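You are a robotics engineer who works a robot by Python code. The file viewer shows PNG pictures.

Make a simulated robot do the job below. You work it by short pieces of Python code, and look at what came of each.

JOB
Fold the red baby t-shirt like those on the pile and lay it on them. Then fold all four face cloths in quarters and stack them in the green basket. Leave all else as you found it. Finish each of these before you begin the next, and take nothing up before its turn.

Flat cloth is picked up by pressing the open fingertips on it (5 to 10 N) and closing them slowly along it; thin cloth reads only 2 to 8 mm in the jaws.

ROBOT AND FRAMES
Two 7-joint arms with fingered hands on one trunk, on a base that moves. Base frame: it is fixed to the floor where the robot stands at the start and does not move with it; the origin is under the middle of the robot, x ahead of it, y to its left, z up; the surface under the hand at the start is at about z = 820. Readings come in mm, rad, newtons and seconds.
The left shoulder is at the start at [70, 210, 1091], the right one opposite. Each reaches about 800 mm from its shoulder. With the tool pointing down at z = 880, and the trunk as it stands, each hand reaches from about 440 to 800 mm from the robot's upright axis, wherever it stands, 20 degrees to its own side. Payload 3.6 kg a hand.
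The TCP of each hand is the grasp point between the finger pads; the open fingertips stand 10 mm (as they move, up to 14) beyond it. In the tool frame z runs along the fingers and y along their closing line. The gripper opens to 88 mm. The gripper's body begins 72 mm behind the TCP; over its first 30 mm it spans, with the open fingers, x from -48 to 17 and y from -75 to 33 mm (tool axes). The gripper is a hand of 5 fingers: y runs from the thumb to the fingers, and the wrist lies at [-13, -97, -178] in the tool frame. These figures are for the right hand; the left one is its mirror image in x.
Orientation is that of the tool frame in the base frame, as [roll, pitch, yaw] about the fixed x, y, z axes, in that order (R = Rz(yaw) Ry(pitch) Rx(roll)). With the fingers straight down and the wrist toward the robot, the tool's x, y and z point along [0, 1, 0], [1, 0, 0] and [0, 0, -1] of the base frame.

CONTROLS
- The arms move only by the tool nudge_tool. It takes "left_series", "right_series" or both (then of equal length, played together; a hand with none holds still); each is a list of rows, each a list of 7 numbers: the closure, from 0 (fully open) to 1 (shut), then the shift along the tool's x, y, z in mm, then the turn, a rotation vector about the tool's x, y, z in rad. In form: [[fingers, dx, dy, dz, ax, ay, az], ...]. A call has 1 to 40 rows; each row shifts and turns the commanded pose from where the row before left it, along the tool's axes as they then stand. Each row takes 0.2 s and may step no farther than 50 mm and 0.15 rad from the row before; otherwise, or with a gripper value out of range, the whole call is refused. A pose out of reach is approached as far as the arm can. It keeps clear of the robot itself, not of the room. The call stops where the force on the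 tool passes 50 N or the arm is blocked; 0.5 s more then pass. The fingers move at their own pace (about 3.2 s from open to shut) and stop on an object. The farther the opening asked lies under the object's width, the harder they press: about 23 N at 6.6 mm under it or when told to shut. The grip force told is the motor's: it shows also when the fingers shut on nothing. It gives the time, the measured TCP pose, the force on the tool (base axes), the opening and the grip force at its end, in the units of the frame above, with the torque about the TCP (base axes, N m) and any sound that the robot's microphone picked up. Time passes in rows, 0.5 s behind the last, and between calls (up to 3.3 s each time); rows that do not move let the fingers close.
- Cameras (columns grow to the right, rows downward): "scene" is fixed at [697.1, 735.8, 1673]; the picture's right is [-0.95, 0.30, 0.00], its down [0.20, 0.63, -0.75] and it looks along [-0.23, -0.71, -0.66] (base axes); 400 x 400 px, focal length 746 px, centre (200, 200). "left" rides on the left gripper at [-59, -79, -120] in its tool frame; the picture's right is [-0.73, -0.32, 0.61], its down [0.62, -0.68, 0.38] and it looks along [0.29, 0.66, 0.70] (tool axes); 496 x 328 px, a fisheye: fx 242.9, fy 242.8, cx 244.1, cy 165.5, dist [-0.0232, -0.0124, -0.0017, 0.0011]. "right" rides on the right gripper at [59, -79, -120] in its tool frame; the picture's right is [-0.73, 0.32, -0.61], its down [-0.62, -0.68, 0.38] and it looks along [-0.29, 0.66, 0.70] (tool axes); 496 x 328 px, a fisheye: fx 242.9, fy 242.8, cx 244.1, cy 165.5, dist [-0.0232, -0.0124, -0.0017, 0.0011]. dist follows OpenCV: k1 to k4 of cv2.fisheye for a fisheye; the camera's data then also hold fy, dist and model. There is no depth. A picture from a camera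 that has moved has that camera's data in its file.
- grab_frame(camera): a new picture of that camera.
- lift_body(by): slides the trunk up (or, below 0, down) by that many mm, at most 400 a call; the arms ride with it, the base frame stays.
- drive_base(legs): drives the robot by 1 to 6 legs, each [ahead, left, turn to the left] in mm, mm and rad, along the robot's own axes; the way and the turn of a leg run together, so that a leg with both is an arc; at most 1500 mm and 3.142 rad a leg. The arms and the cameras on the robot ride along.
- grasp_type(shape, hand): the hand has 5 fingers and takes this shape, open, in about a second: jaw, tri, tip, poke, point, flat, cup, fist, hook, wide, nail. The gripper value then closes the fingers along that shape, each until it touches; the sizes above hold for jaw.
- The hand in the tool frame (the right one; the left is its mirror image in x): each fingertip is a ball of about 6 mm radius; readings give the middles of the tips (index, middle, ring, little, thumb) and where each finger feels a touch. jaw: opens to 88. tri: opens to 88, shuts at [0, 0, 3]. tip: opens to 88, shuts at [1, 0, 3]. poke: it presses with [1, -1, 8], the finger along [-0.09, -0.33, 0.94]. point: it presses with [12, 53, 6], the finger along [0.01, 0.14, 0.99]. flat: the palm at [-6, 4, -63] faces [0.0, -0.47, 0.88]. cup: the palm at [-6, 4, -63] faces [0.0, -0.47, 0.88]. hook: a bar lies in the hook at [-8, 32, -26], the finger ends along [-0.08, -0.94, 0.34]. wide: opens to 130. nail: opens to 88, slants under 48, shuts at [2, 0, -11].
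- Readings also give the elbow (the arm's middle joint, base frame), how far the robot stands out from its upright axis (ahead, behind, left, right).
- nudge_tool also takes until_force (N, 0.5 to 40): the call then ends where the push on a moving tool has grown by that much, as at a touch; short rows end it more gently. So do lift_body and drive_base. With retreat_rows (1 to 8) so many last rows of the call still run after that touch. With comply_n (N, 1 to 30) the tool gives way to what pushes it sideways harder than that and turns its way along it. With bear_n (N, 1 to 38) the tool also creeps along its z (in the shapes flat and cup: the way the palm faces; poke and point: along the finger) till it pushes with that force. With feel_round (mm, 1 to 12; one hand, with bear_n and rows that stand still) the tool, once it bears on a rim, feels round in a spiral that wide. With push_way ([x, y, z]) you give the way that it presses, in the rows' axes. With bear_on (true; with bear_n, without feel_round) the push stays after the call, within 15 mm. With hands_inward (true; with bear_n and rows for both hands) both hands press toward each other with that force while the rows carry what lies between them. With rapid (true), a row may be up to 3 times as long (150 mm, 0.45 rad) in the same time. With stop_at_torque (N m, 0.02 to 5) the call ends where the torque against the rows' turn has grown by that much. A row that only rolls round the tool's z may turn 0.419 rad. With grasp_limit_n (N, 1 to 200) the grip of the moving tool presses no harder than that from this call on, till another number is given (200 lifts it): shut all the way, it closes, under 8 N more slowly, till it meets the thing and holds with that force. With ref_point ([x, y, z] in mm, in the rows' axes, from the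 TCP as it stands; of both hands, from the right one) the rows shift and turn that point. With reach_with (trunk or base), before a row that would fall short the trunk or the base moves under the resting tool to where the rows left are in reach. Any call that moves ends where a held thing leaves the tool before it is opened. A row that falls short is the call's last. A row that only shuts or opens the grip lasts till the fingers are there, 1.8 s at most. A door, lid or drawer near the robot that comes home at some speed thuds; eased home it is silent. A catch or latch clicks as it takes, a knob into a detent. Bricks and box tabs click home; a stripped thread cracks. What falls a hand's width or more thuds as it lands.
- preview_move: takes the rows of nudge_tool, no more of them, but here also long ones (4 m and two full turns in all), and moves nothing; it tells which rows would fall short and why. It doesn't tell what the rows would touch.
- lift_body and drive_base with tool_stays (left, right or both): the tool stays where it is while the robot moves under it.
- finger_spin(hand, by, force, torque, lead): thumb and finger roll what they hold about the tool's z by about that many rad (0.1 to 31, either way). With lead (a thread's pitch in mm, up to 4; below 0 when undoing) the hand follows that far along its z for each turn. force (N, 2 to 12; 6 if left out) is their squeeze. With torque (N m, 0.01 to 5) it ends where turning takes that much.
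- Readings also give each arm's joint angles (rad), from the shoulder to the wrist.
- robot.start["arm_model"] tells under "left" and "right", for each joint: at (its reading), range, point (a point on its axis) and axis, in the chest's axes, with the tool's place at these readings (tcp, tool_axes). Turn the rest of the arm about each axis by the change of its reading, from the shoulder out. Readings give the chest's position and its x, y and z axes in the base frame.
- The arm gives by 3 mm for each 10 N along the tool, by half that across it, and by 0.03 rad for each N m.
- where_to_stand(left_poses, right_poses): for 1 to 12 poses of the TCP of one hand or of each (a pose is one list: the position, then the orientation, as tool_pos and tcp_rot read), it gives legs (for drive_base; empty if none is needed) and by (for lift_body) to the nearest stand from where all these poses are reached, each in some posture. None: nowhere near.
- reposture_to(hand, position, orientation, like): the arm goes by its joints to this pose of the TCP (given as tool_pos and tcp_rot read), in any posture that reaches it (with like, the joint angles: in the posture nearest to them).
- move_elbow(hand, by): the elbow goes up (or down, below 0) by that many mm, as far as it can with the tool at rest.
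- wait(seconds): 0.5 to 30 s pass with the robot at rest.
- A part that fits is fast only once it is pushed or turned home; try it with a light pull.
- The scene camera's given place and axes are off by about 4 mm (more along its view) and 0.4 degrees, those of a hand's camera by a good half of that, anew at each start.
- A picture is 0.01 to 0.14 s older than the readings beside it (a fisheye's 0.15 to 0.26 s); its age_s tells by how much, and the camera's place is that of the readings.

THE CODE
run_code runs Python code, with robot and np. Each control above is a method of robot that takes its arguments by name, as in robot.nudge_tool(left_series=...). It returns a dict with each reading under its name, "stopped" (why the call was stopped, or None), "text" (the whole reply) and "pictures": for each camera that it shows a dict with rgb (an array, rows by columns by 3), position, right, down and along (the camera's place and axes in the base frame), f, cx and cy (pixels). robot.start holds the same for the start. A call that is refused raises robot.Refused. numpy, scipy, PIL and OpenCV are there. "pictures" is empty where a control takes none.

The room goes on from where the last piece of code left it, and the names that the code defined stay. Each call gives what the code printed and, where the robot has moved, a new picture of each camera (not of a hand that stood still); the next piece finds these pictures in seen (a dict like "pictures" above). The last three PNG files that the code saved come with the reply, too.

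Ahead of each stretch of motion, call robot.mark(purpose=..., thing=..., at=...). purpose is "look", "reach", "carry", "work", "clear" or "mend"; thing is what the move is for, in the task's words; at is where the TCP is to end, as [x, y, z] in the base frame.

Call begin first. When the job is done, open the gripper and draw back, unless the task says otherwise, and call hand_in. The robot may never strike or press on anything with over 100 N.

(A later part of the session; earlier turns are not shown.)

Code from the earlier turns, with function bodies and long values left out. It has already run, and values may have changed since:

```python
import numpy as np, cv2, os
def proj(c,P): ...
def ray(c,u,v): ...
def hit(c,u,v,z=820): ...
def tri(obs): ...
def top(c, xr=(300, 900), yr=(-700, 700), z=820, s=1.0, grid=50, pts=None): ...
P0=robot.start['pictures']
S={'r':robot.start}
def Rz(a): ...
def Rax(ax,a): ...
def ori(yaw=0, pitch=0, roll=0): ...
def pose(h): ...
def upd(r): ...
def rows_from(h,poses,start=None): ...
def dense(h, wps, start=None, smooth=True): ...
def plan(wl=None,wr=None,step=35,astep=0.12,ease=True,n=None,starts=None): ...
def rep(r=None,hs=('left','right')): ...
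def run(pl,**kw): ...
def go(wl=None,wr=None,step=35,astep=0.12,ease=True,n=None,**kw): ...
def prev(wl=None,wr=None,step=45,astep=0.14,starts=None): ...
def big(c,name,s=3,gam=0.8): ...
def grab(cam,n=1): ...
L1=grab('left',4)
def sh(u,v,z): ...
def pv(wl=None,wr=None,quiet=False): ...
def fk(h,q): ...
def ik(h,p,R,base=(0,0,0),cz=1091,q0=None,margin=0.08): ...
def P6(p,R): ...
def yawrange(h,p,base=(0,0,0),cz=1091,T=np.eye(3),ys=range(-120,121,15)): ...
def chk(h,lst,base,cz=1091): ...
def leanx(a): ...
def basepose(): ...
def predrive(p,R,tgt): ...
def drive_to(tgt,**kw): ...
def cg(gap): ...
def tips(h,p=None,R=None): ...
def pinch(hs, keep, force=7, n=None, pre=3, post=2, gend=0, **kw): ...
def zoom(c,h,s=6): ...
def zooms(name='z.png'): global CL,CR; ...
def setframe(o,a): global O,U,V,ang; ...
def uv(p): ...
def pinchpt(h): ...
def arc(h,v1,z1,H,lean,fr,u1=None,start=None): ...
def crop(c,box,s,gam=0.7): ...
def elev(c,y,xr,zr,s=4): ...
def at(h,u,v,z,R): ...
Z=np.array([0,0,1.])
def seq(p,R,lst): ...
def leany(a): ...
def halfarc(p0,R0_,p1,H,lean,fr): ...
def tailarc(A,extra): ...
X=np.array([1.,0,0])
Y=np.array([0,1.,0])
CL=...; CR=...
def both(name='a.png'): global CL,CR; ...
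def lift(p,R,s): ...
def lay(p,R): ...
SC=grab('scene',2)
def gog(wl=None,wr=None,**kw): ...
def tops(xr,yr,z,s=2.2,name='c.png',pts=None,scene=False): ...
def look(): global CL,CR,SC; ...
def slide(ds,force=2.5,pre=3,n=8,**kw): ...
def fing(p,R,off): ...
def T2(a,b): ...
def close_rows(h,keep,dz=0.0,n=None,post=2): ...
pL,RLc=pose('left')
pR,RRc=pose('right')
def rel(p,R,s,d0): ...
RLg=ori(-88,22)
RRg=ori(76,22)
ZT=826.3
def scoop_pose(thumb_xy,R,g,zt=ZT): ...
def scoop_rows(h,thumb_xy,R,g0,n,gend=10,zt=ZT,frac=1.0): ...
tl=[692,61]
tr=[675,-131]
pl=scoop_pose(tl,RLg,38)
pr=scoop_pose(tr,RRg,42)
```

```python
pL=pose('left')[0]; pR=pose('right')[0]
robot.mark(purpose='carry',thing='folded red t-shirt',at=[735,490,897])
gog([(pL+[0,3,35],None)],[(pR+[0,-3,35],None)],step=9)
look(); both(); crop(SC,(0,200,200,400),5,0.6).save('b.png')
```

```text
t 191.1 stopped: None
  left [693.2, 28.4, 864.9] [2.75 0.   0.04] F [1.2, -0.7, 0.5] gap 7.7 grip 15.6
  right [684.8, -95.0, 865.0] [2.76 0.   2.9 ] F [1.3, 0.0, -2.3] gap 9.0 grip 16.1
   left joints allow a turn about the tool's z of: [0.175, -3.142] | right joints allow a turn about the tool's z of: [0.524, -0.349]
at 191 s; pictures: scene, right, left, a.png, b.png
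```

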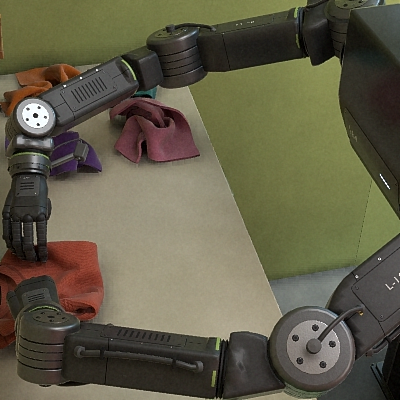

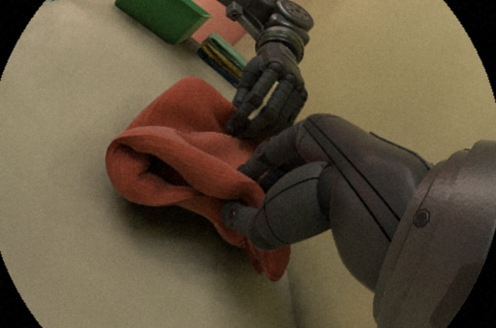

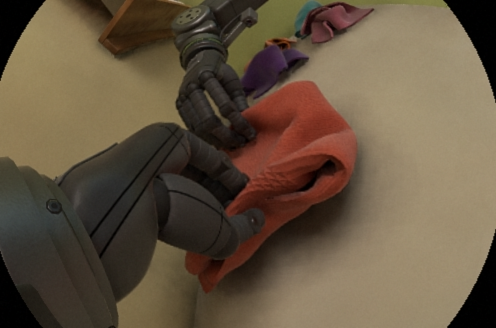

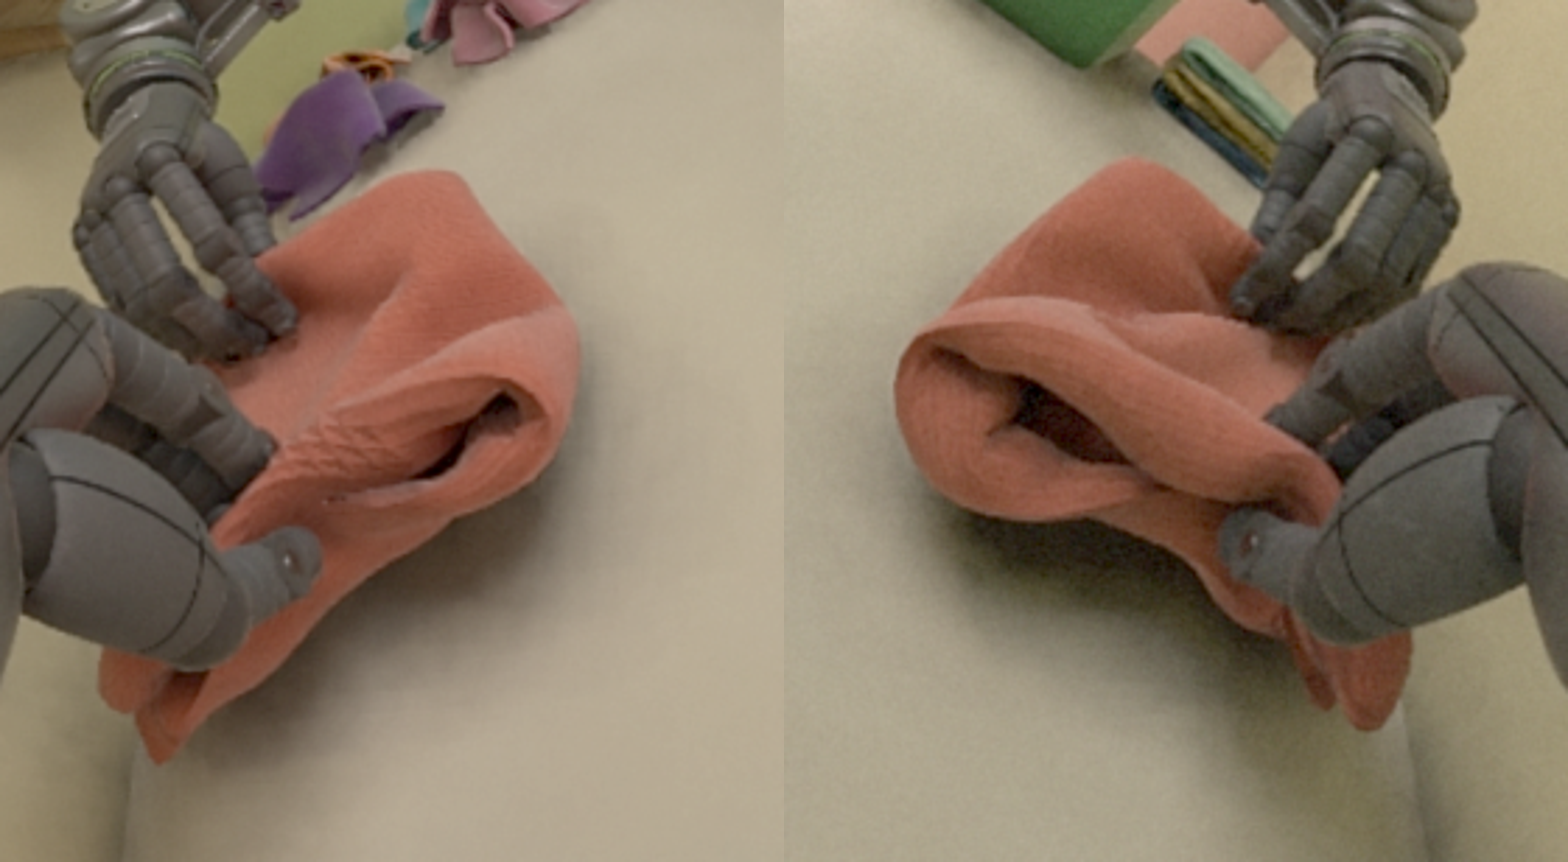

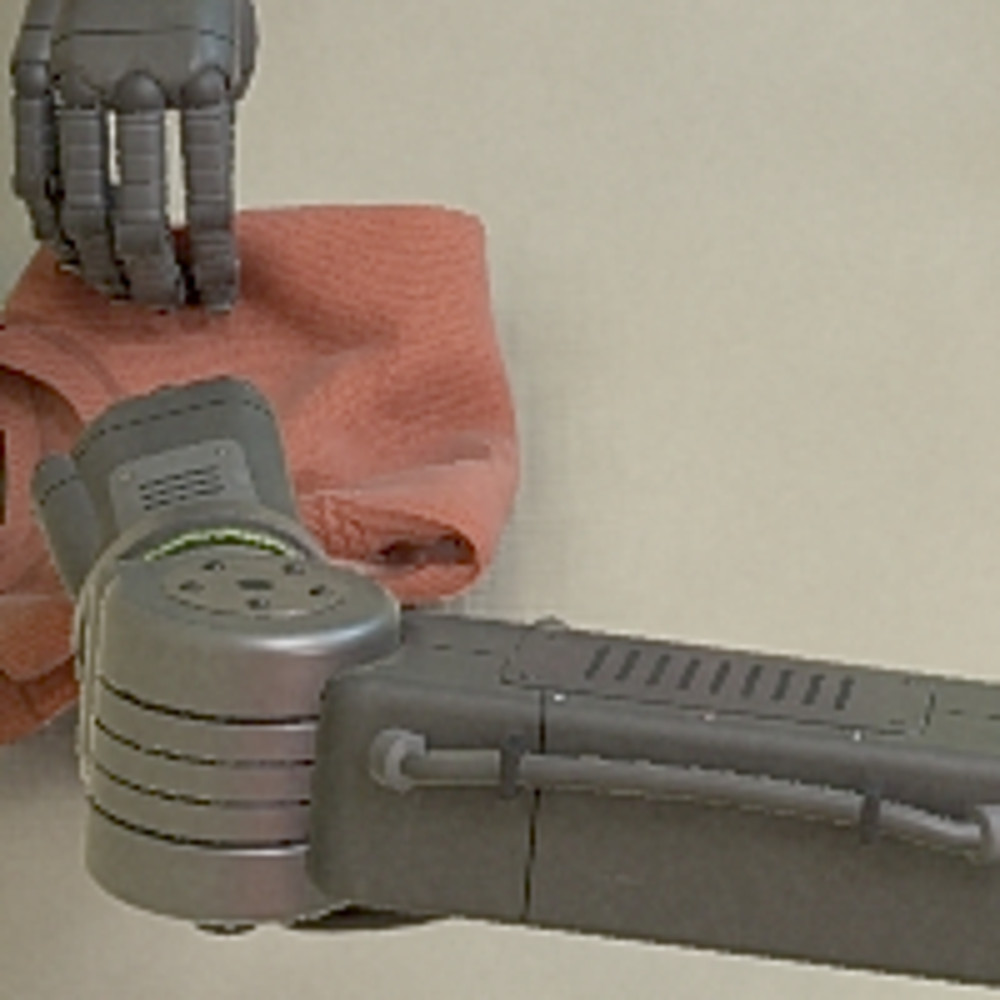

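```python
pL=pose('left')[0]; pR=pose('right')[0]
gog([(pL+[-6,2,115],None)],[(pR+[2,-1,115],None)],step=16)
look(); both(); crop(SC,(0,120,200,400),4,0.6).save('b.png')
```

```text
t 193.6 stopped: stopped in row 9 (right hand): the arm was blocked (hand on something outside); the commanded pose is now the measured one
  left [687.3, 29.0, 964.8] [2.76 0.   0.04] F [0.4, -0.8, 1.0] gap 7.7 grip 15.9
  right [683.6, -97.6, 956.2] [ 2.76 -0.01  2.9 ] F [0.6, -0.1, -1.5] gap 9.0 grip 15.8
   left joints allow a turn about the tool's z of: [0.175, -2.967] | right joints allow a turn about the tool's z of: [2.793, -0.349] | the right wrist leant on something, up to 44 N | hardest press of base, trunk or arm so far: 43 N | stops so far: 1 | stopped in row 9 (right hand): the arm was blocked (hand on something outside); the commanded pose is now the measured one
at 194 s; hardest press of base, trunk or arm so far: 43 N; pictures: scene, right, left, a.png, b.png
```

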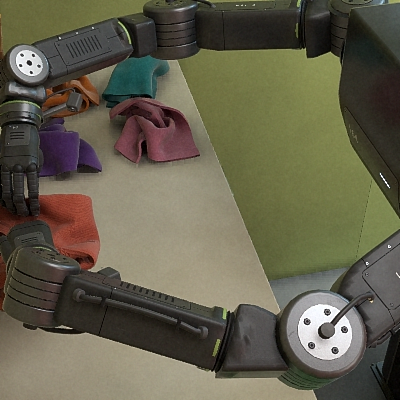

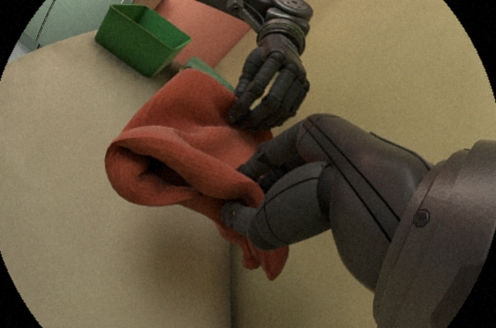

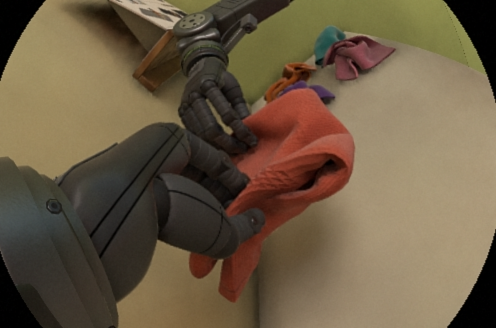

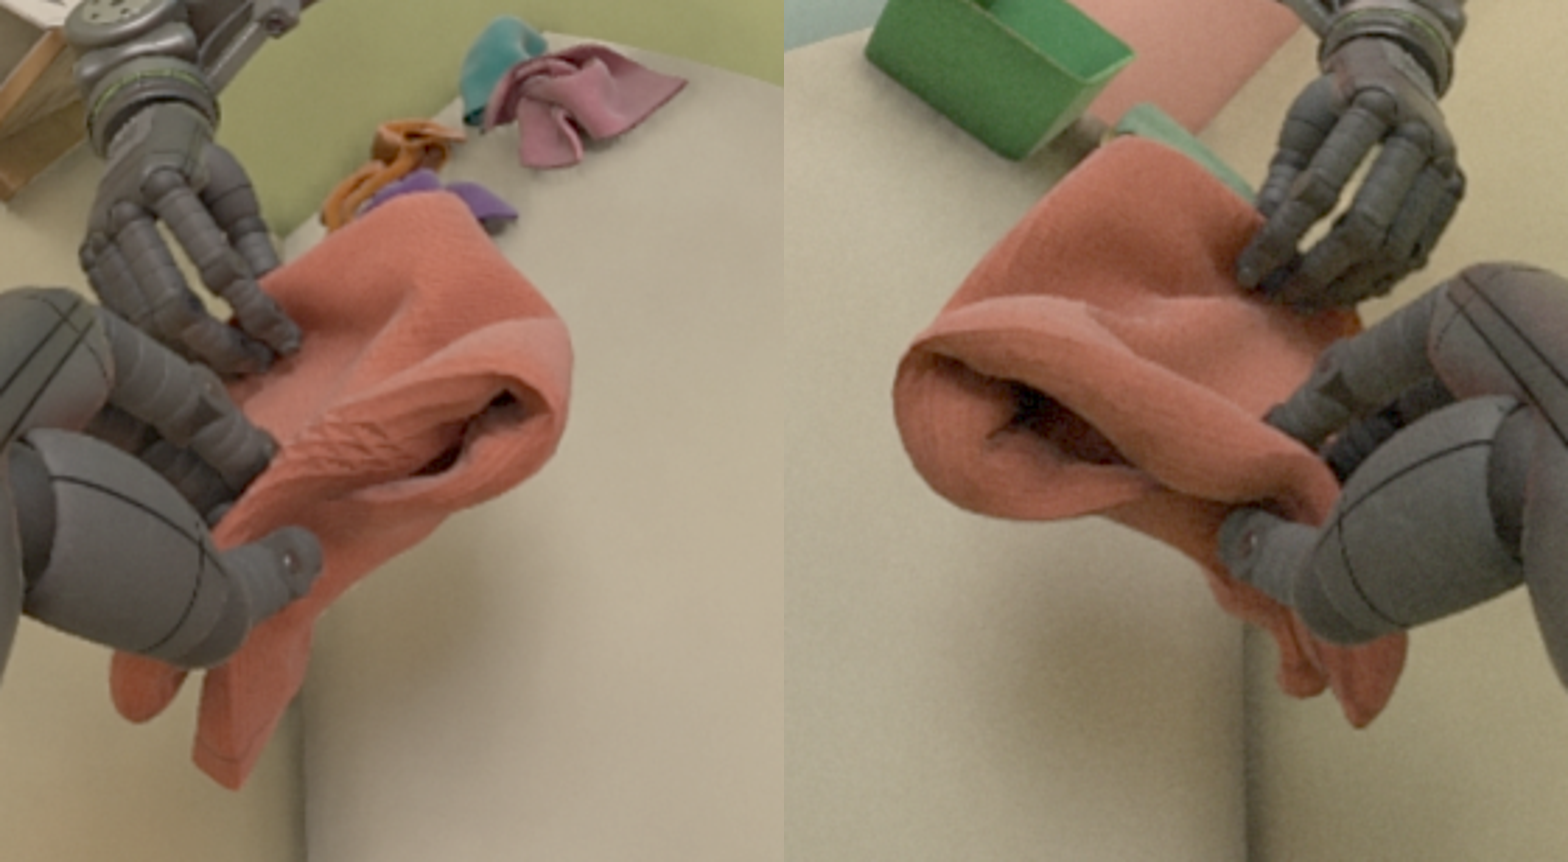

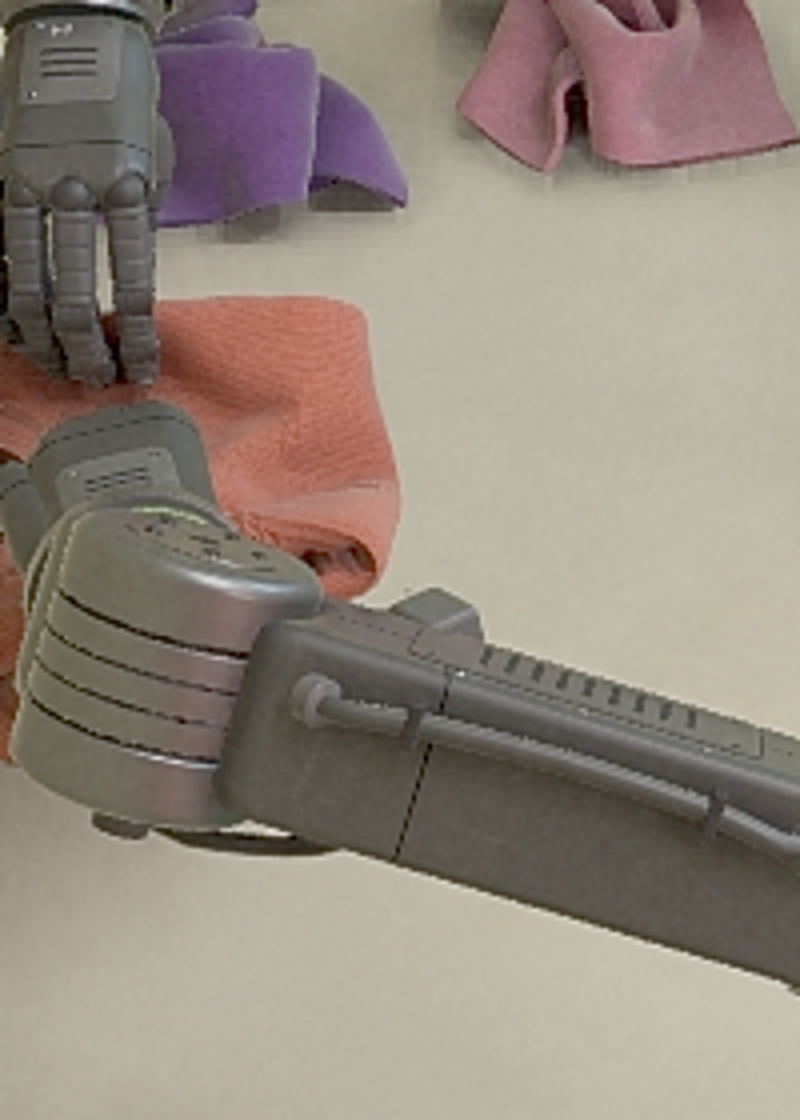

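```python
a=crop(CL,(70,0,260,120),7,0.6); a.save('a.png')
b=crop(P0['right'],(350,0,496,170),7,0.6); b.save('b.png')
import glob,json
fs=sorted(glob.glob('pics/*_left.png')); print(len(fs),fs[-3:]); print(open(fs[-1].replace('.png','.json')).read())
print(S['r']['right_joint angles'],S['r']['right_elbow'])
p,R=pose('right'); print('wrist',p+R@np.array([-13,-97,-178]))
```

```text
193 ['pics/546_left.png', 'pics/547_left.png', 'pics/550_left.png']
{"position": [624.6, 145.3, 1046.2], "right": [-0.7283, 0.0439, -0.6838], "down": [0.6049, 0.5098, -0.6117], "along": [0.3218, -0.8592, -0.3978], "f": 242.9, "cx": 244.1, "cy": 165.5, "fy": 242.8, "dist": [-0.0232, -0.0124, -0.0017, 0.0011], "model": "fisheye", "age_s": 0.231}
[1.424, 0.49, -1.293, 1.098, 2.18, -1.037, -1.004] [390.0, -369.0, 1058.0]
wrist [ 661.07549031 -252.55941892 1085.59174994]
at 194 s; hardest press of base, trunk or arm so far: 43 N; pictures: a.png, b.png
```

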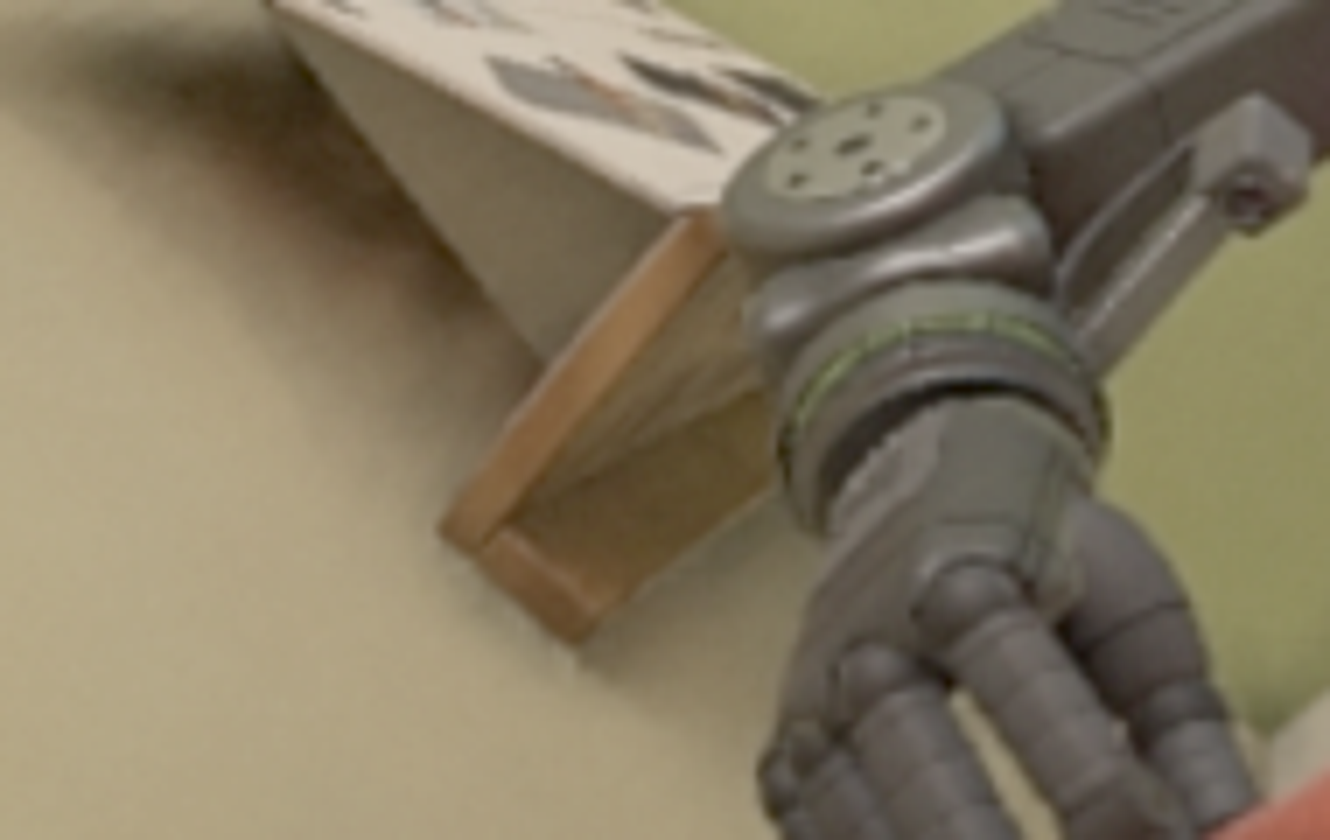

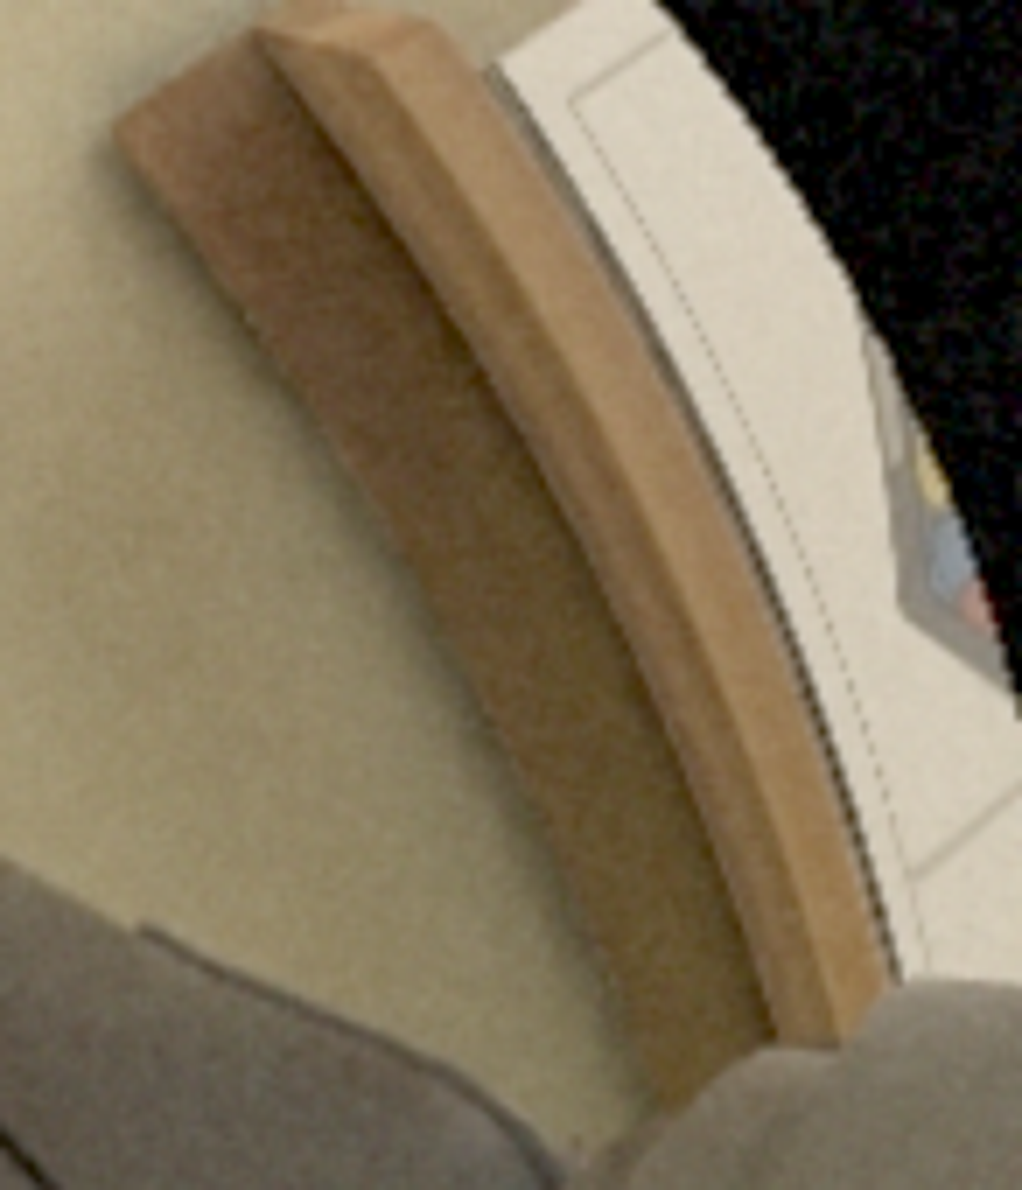

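```python
look()
from PIL import Image
Image.fromarray(np.hstack([CL['rgb'],CR['rgb']])).resize((1984,656),Image.LANCZOS).save('a.png')
Image.fromarray(SC['rgb']).resize((1000,1000),Image.LANCZOS).save('b.png')
print(S['r']['text'])
```

```text
t: 193.6
left_tool_pos: [687.3, 29.0, 964.8]
left_tcp_rot: [2.756, 0.002, 0.036]
left_contact_force: [0.4, -0.8, 1.0]
left_torque: [0.17, 0.03, -0.05]
left_finger_gap: 7.7
left_grip_force: 15.9
left_shape: jaw
left_fingertips: [[-4.8, 10.9, 4.0], [9.4, 8.7, 3.0], [23.8, 5.3, 0.3], [35.9, 5.6, -9.9], [-1.6, -2.6, -0.2]]
left_joint angles: [1.323, 0.506, -1.025, 1.044, 2.049, -1.271, -1.075]
left_elbow: [426.0, 298.0, 1037.0]
right_tool_pos: [683.6, -97.6, 956.2]
right_tcp_rot: [2.763, -0.011, 2.905]
right_contact_force: [0.6, -0.1, -1.5]
right_torque: [0.22, 0.09, 0.05]
right_finger_gap: 9.0
right_grip_force: 15.8
right_shape: jaw
right_fingertips: [[6.2, 11.6, 4.1], [-10.3, 11.0, 3.3], [-22.8, 6.1, 0.3], [-35.3, 7.3, -11.0], [2.3, -2.2, 0.9]]
right_joint angles: [1.424, 0.49, -1.293, 1.098, 2.18, -1.037, -1.004]
right_elbow: [390.0, -369.0, 1058.0]
left joints allow a turn about the tool's z of: [0.175, -2.967]
right joints allow a turn about the tool's z of: [2.793, -0.349]
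the right wrist leant on something, up to 44 N
trunk travel left (down, up): [-626.0, 314.0]
robot x, y, heading: [59.3, -15.0, -0.057]
stands out: [680.0, 270.0, 410.0, 400.0]
chest position: [64.0, -17.8, 1091.0]
chest axes: [[0.998, -0.063, -0.0039], [0.063, 0.998, 0.0007], [0.0039, -0.0009, 1.0]]
hardest press of base, trunk or arm so far: 43 N
stops so far: 1
stopped in row 9 (right hand): the arm was blocked (hand on something outside); the commanded pose is now the measured one
at 194 s; hardest press of base, trunk or arm so far: 43 N; pictures: a.png, b.png
```

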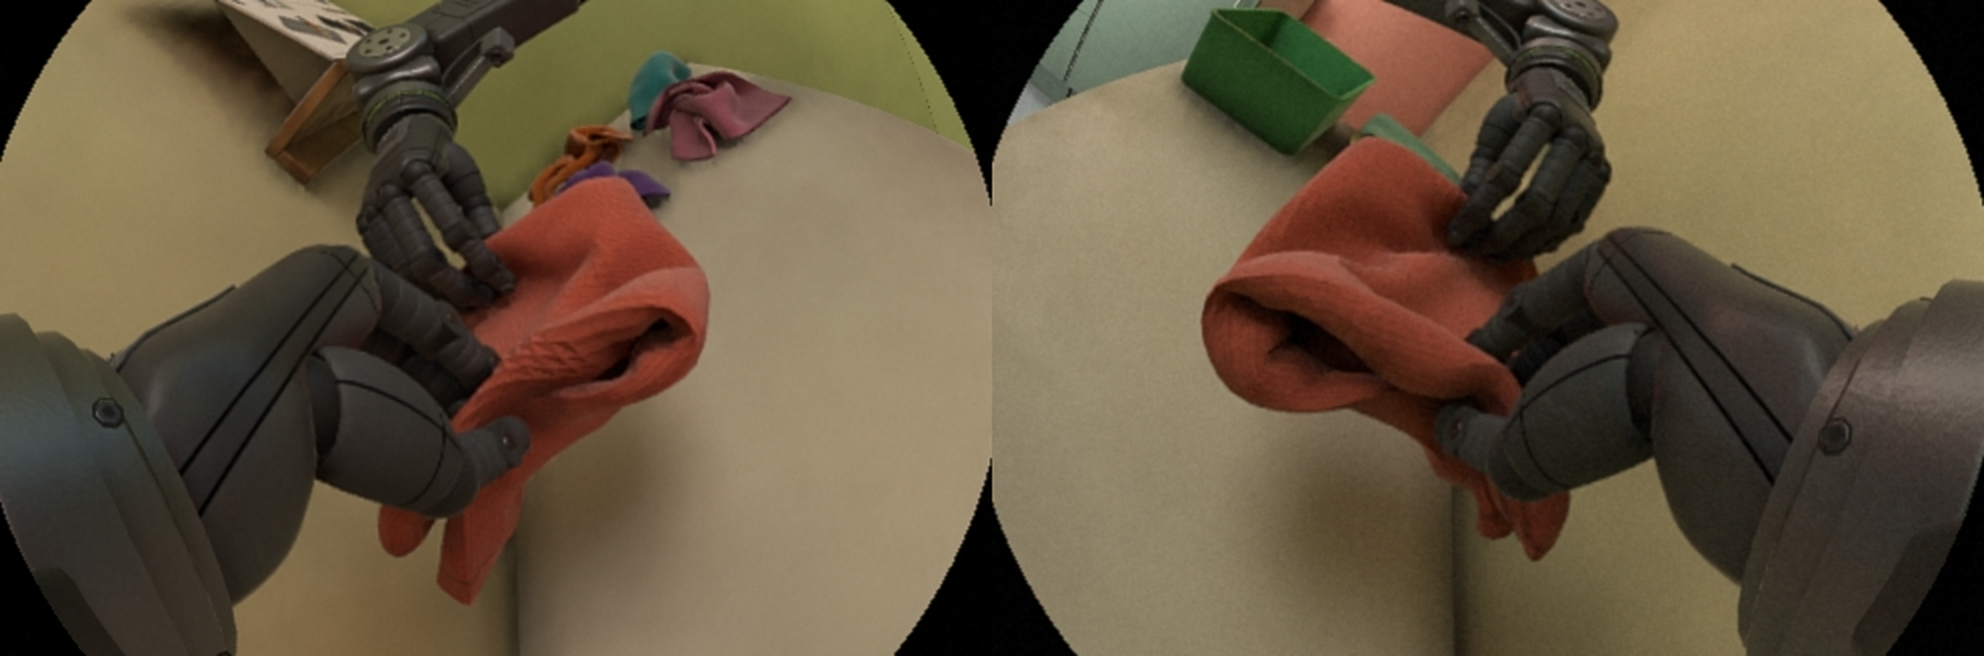

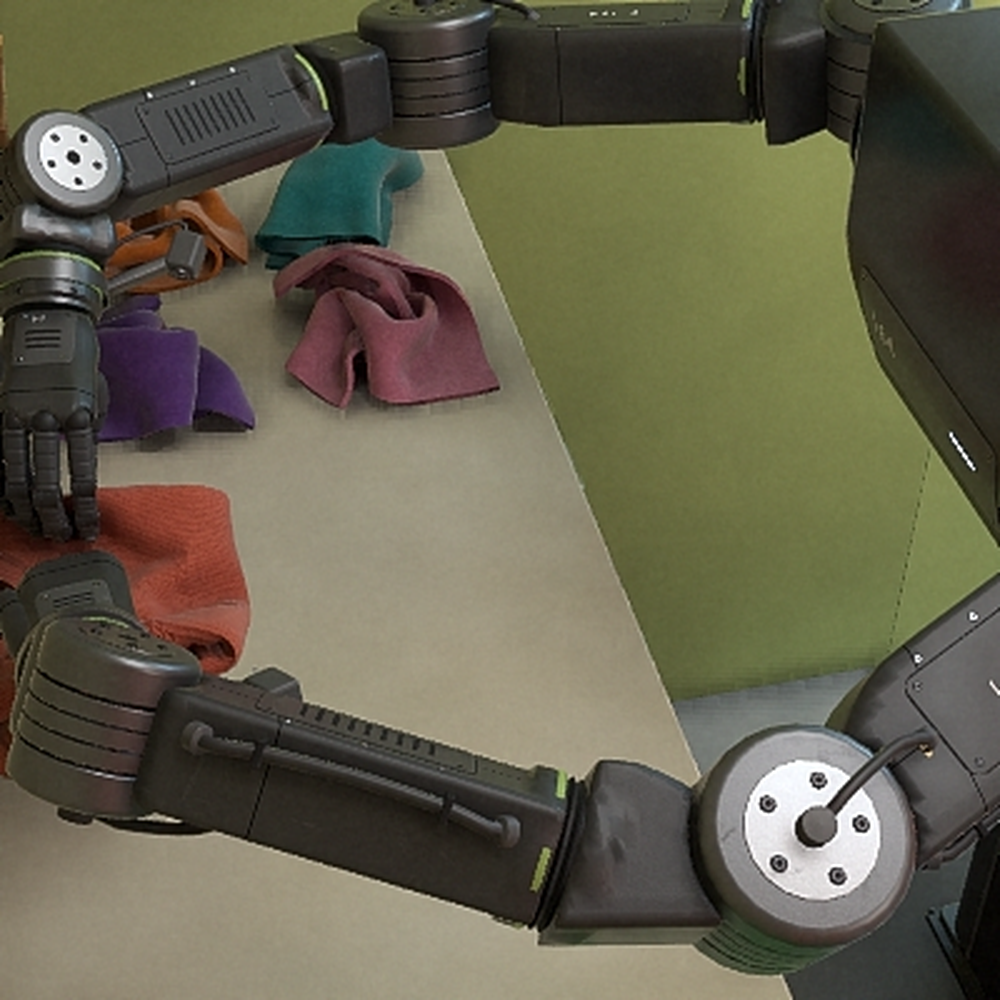

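```python
a=crop(CL,(90,0,270,130),8,0.6); a.save('a.png')
big(P0['right'],'b.png',3,0.7)
def hitwall(c,u,v,off=0):
    d=ray(c,u,v); p=c['position']; n=np.array([1,-0.07,0]); t=(795-off-p@n)/(d@n); return p+t*d
for u,v in [(134,75.5),(153,92)]: print(hitwall(CL,u,v))
for off in (90,110,130): print(off,hitwall(CL,169,31,off))
```

```text
[ 778.47114855 -236.12644934 1121.7348978 ]
[ 778.37912174 -237.44111795 1077.31570052]
90 [ 687.50698227 -249.90025326 1128.19686477]
110 [ 673.61578481 -162.63164559 1110.09021589]
130 [ 659.72458735  -75.36303792 1091.98356702]
at 194 s; hardest press of base, trunk or arm so far: 43 N; pictures: a.png, b.png
```

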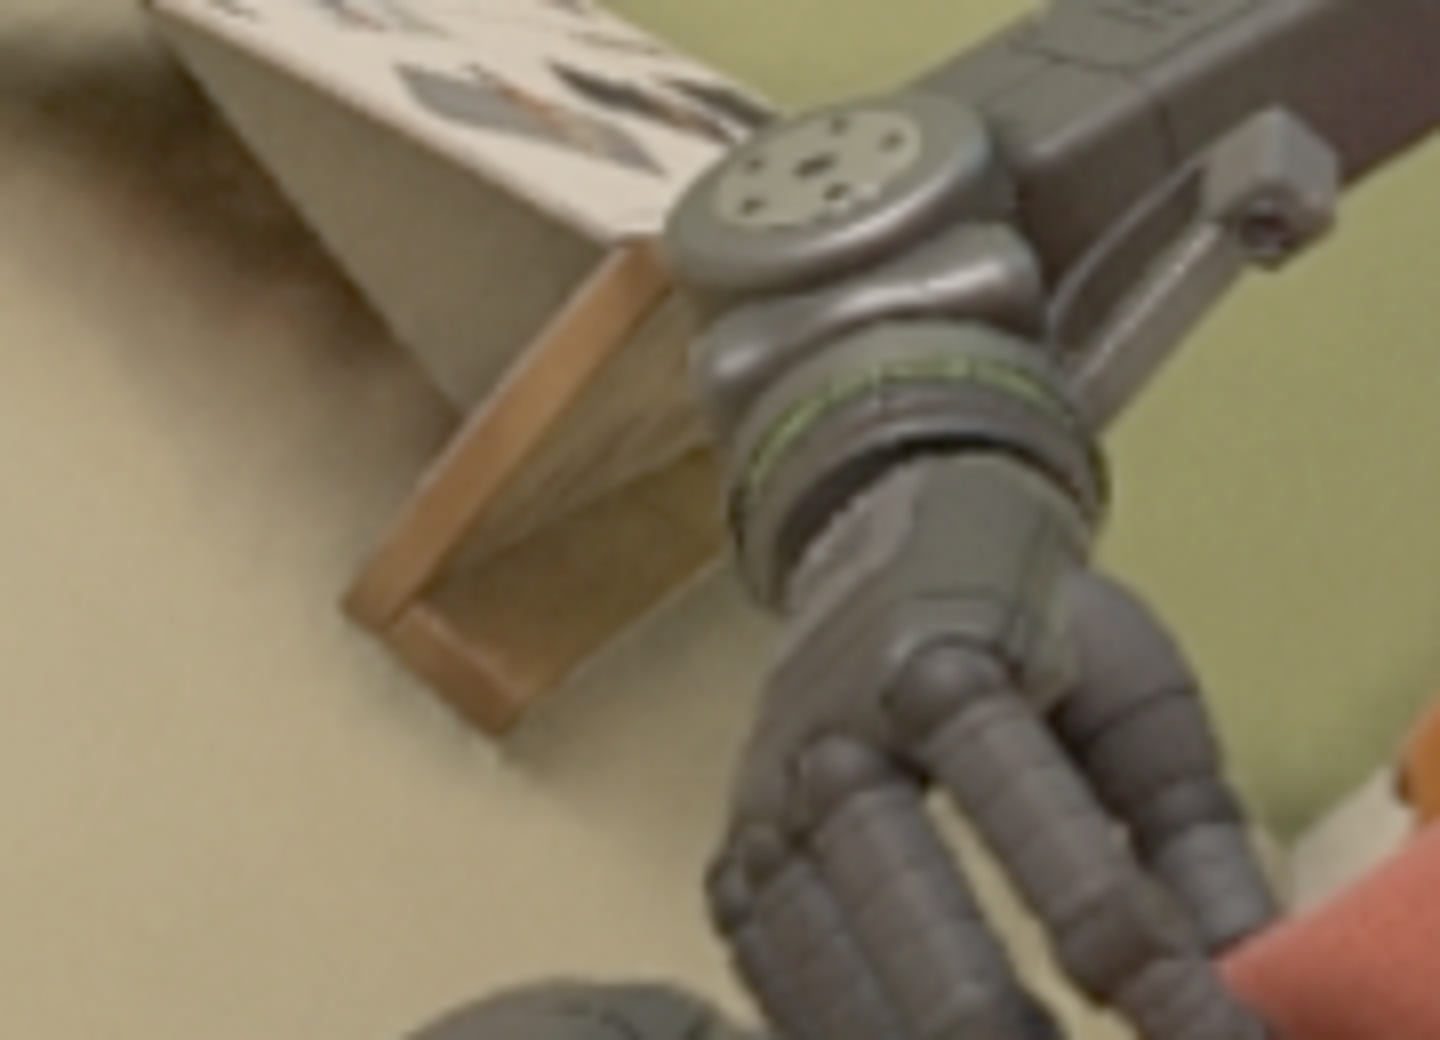

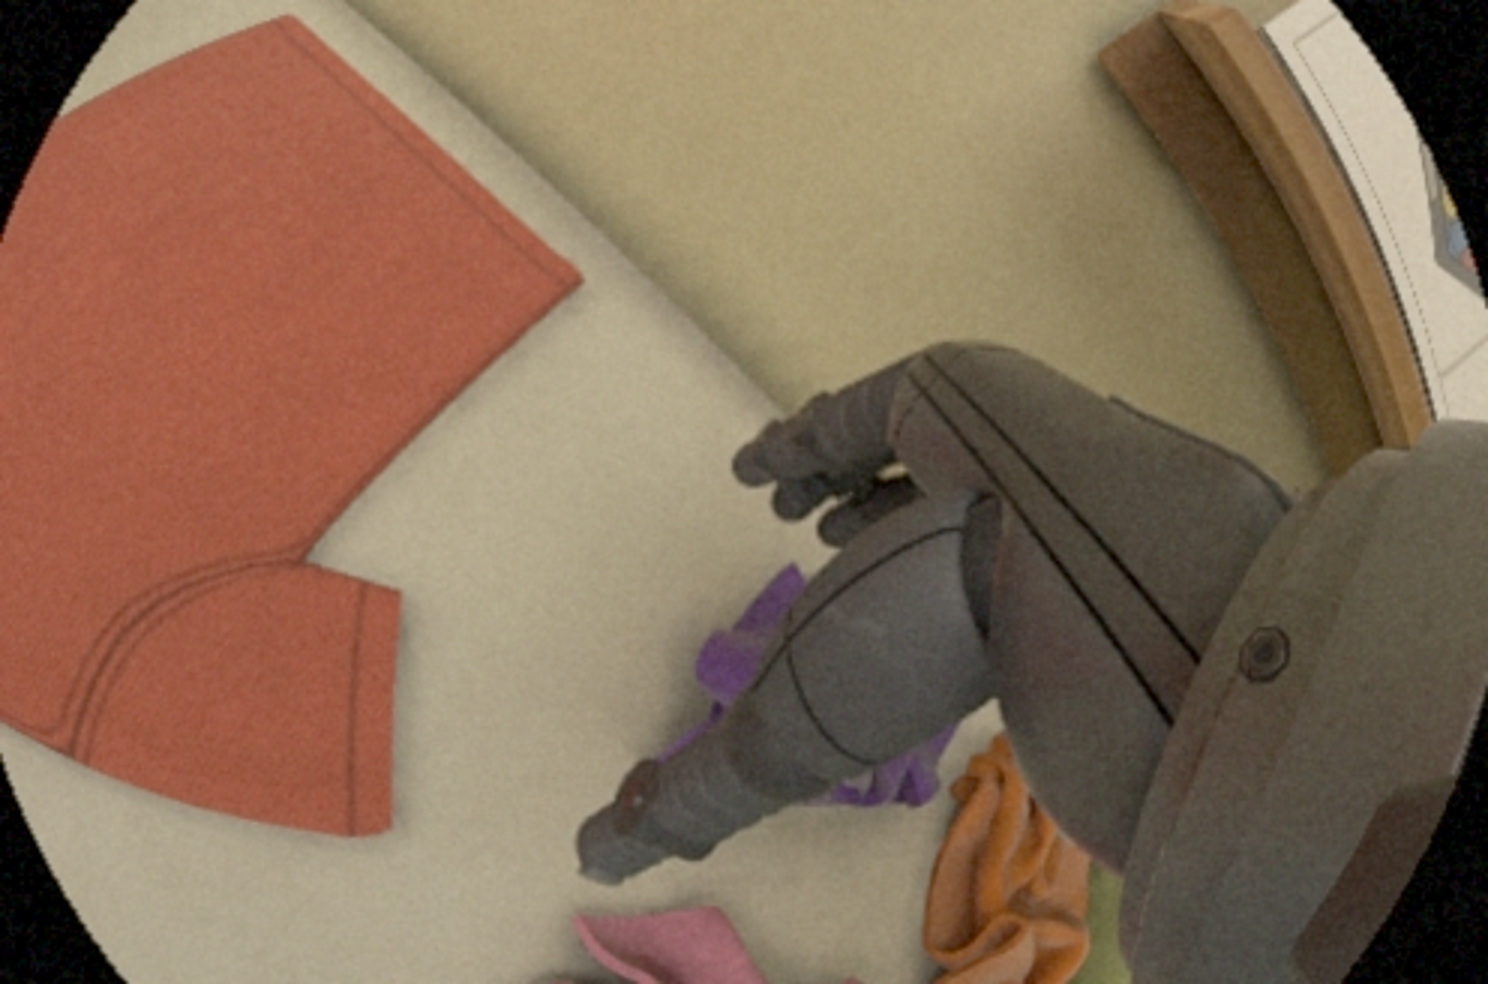

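```python
big(CR,'a.png',3,0.7); big(L1,'b.png',3,0.7); big(P0['left'],'c.png',3,0.7)
print(L1['position'],P0['left']['position'],CR['position'])
```

```text
[ 551.3  439.3 1171.7] [ 438.3  177.5 1116.4] [ 599.3 -199.2 1038.9]
at 194 s; hardest press of base, trunk or arm so far: 43 N; pictures: a.png, b.png, c.png
```

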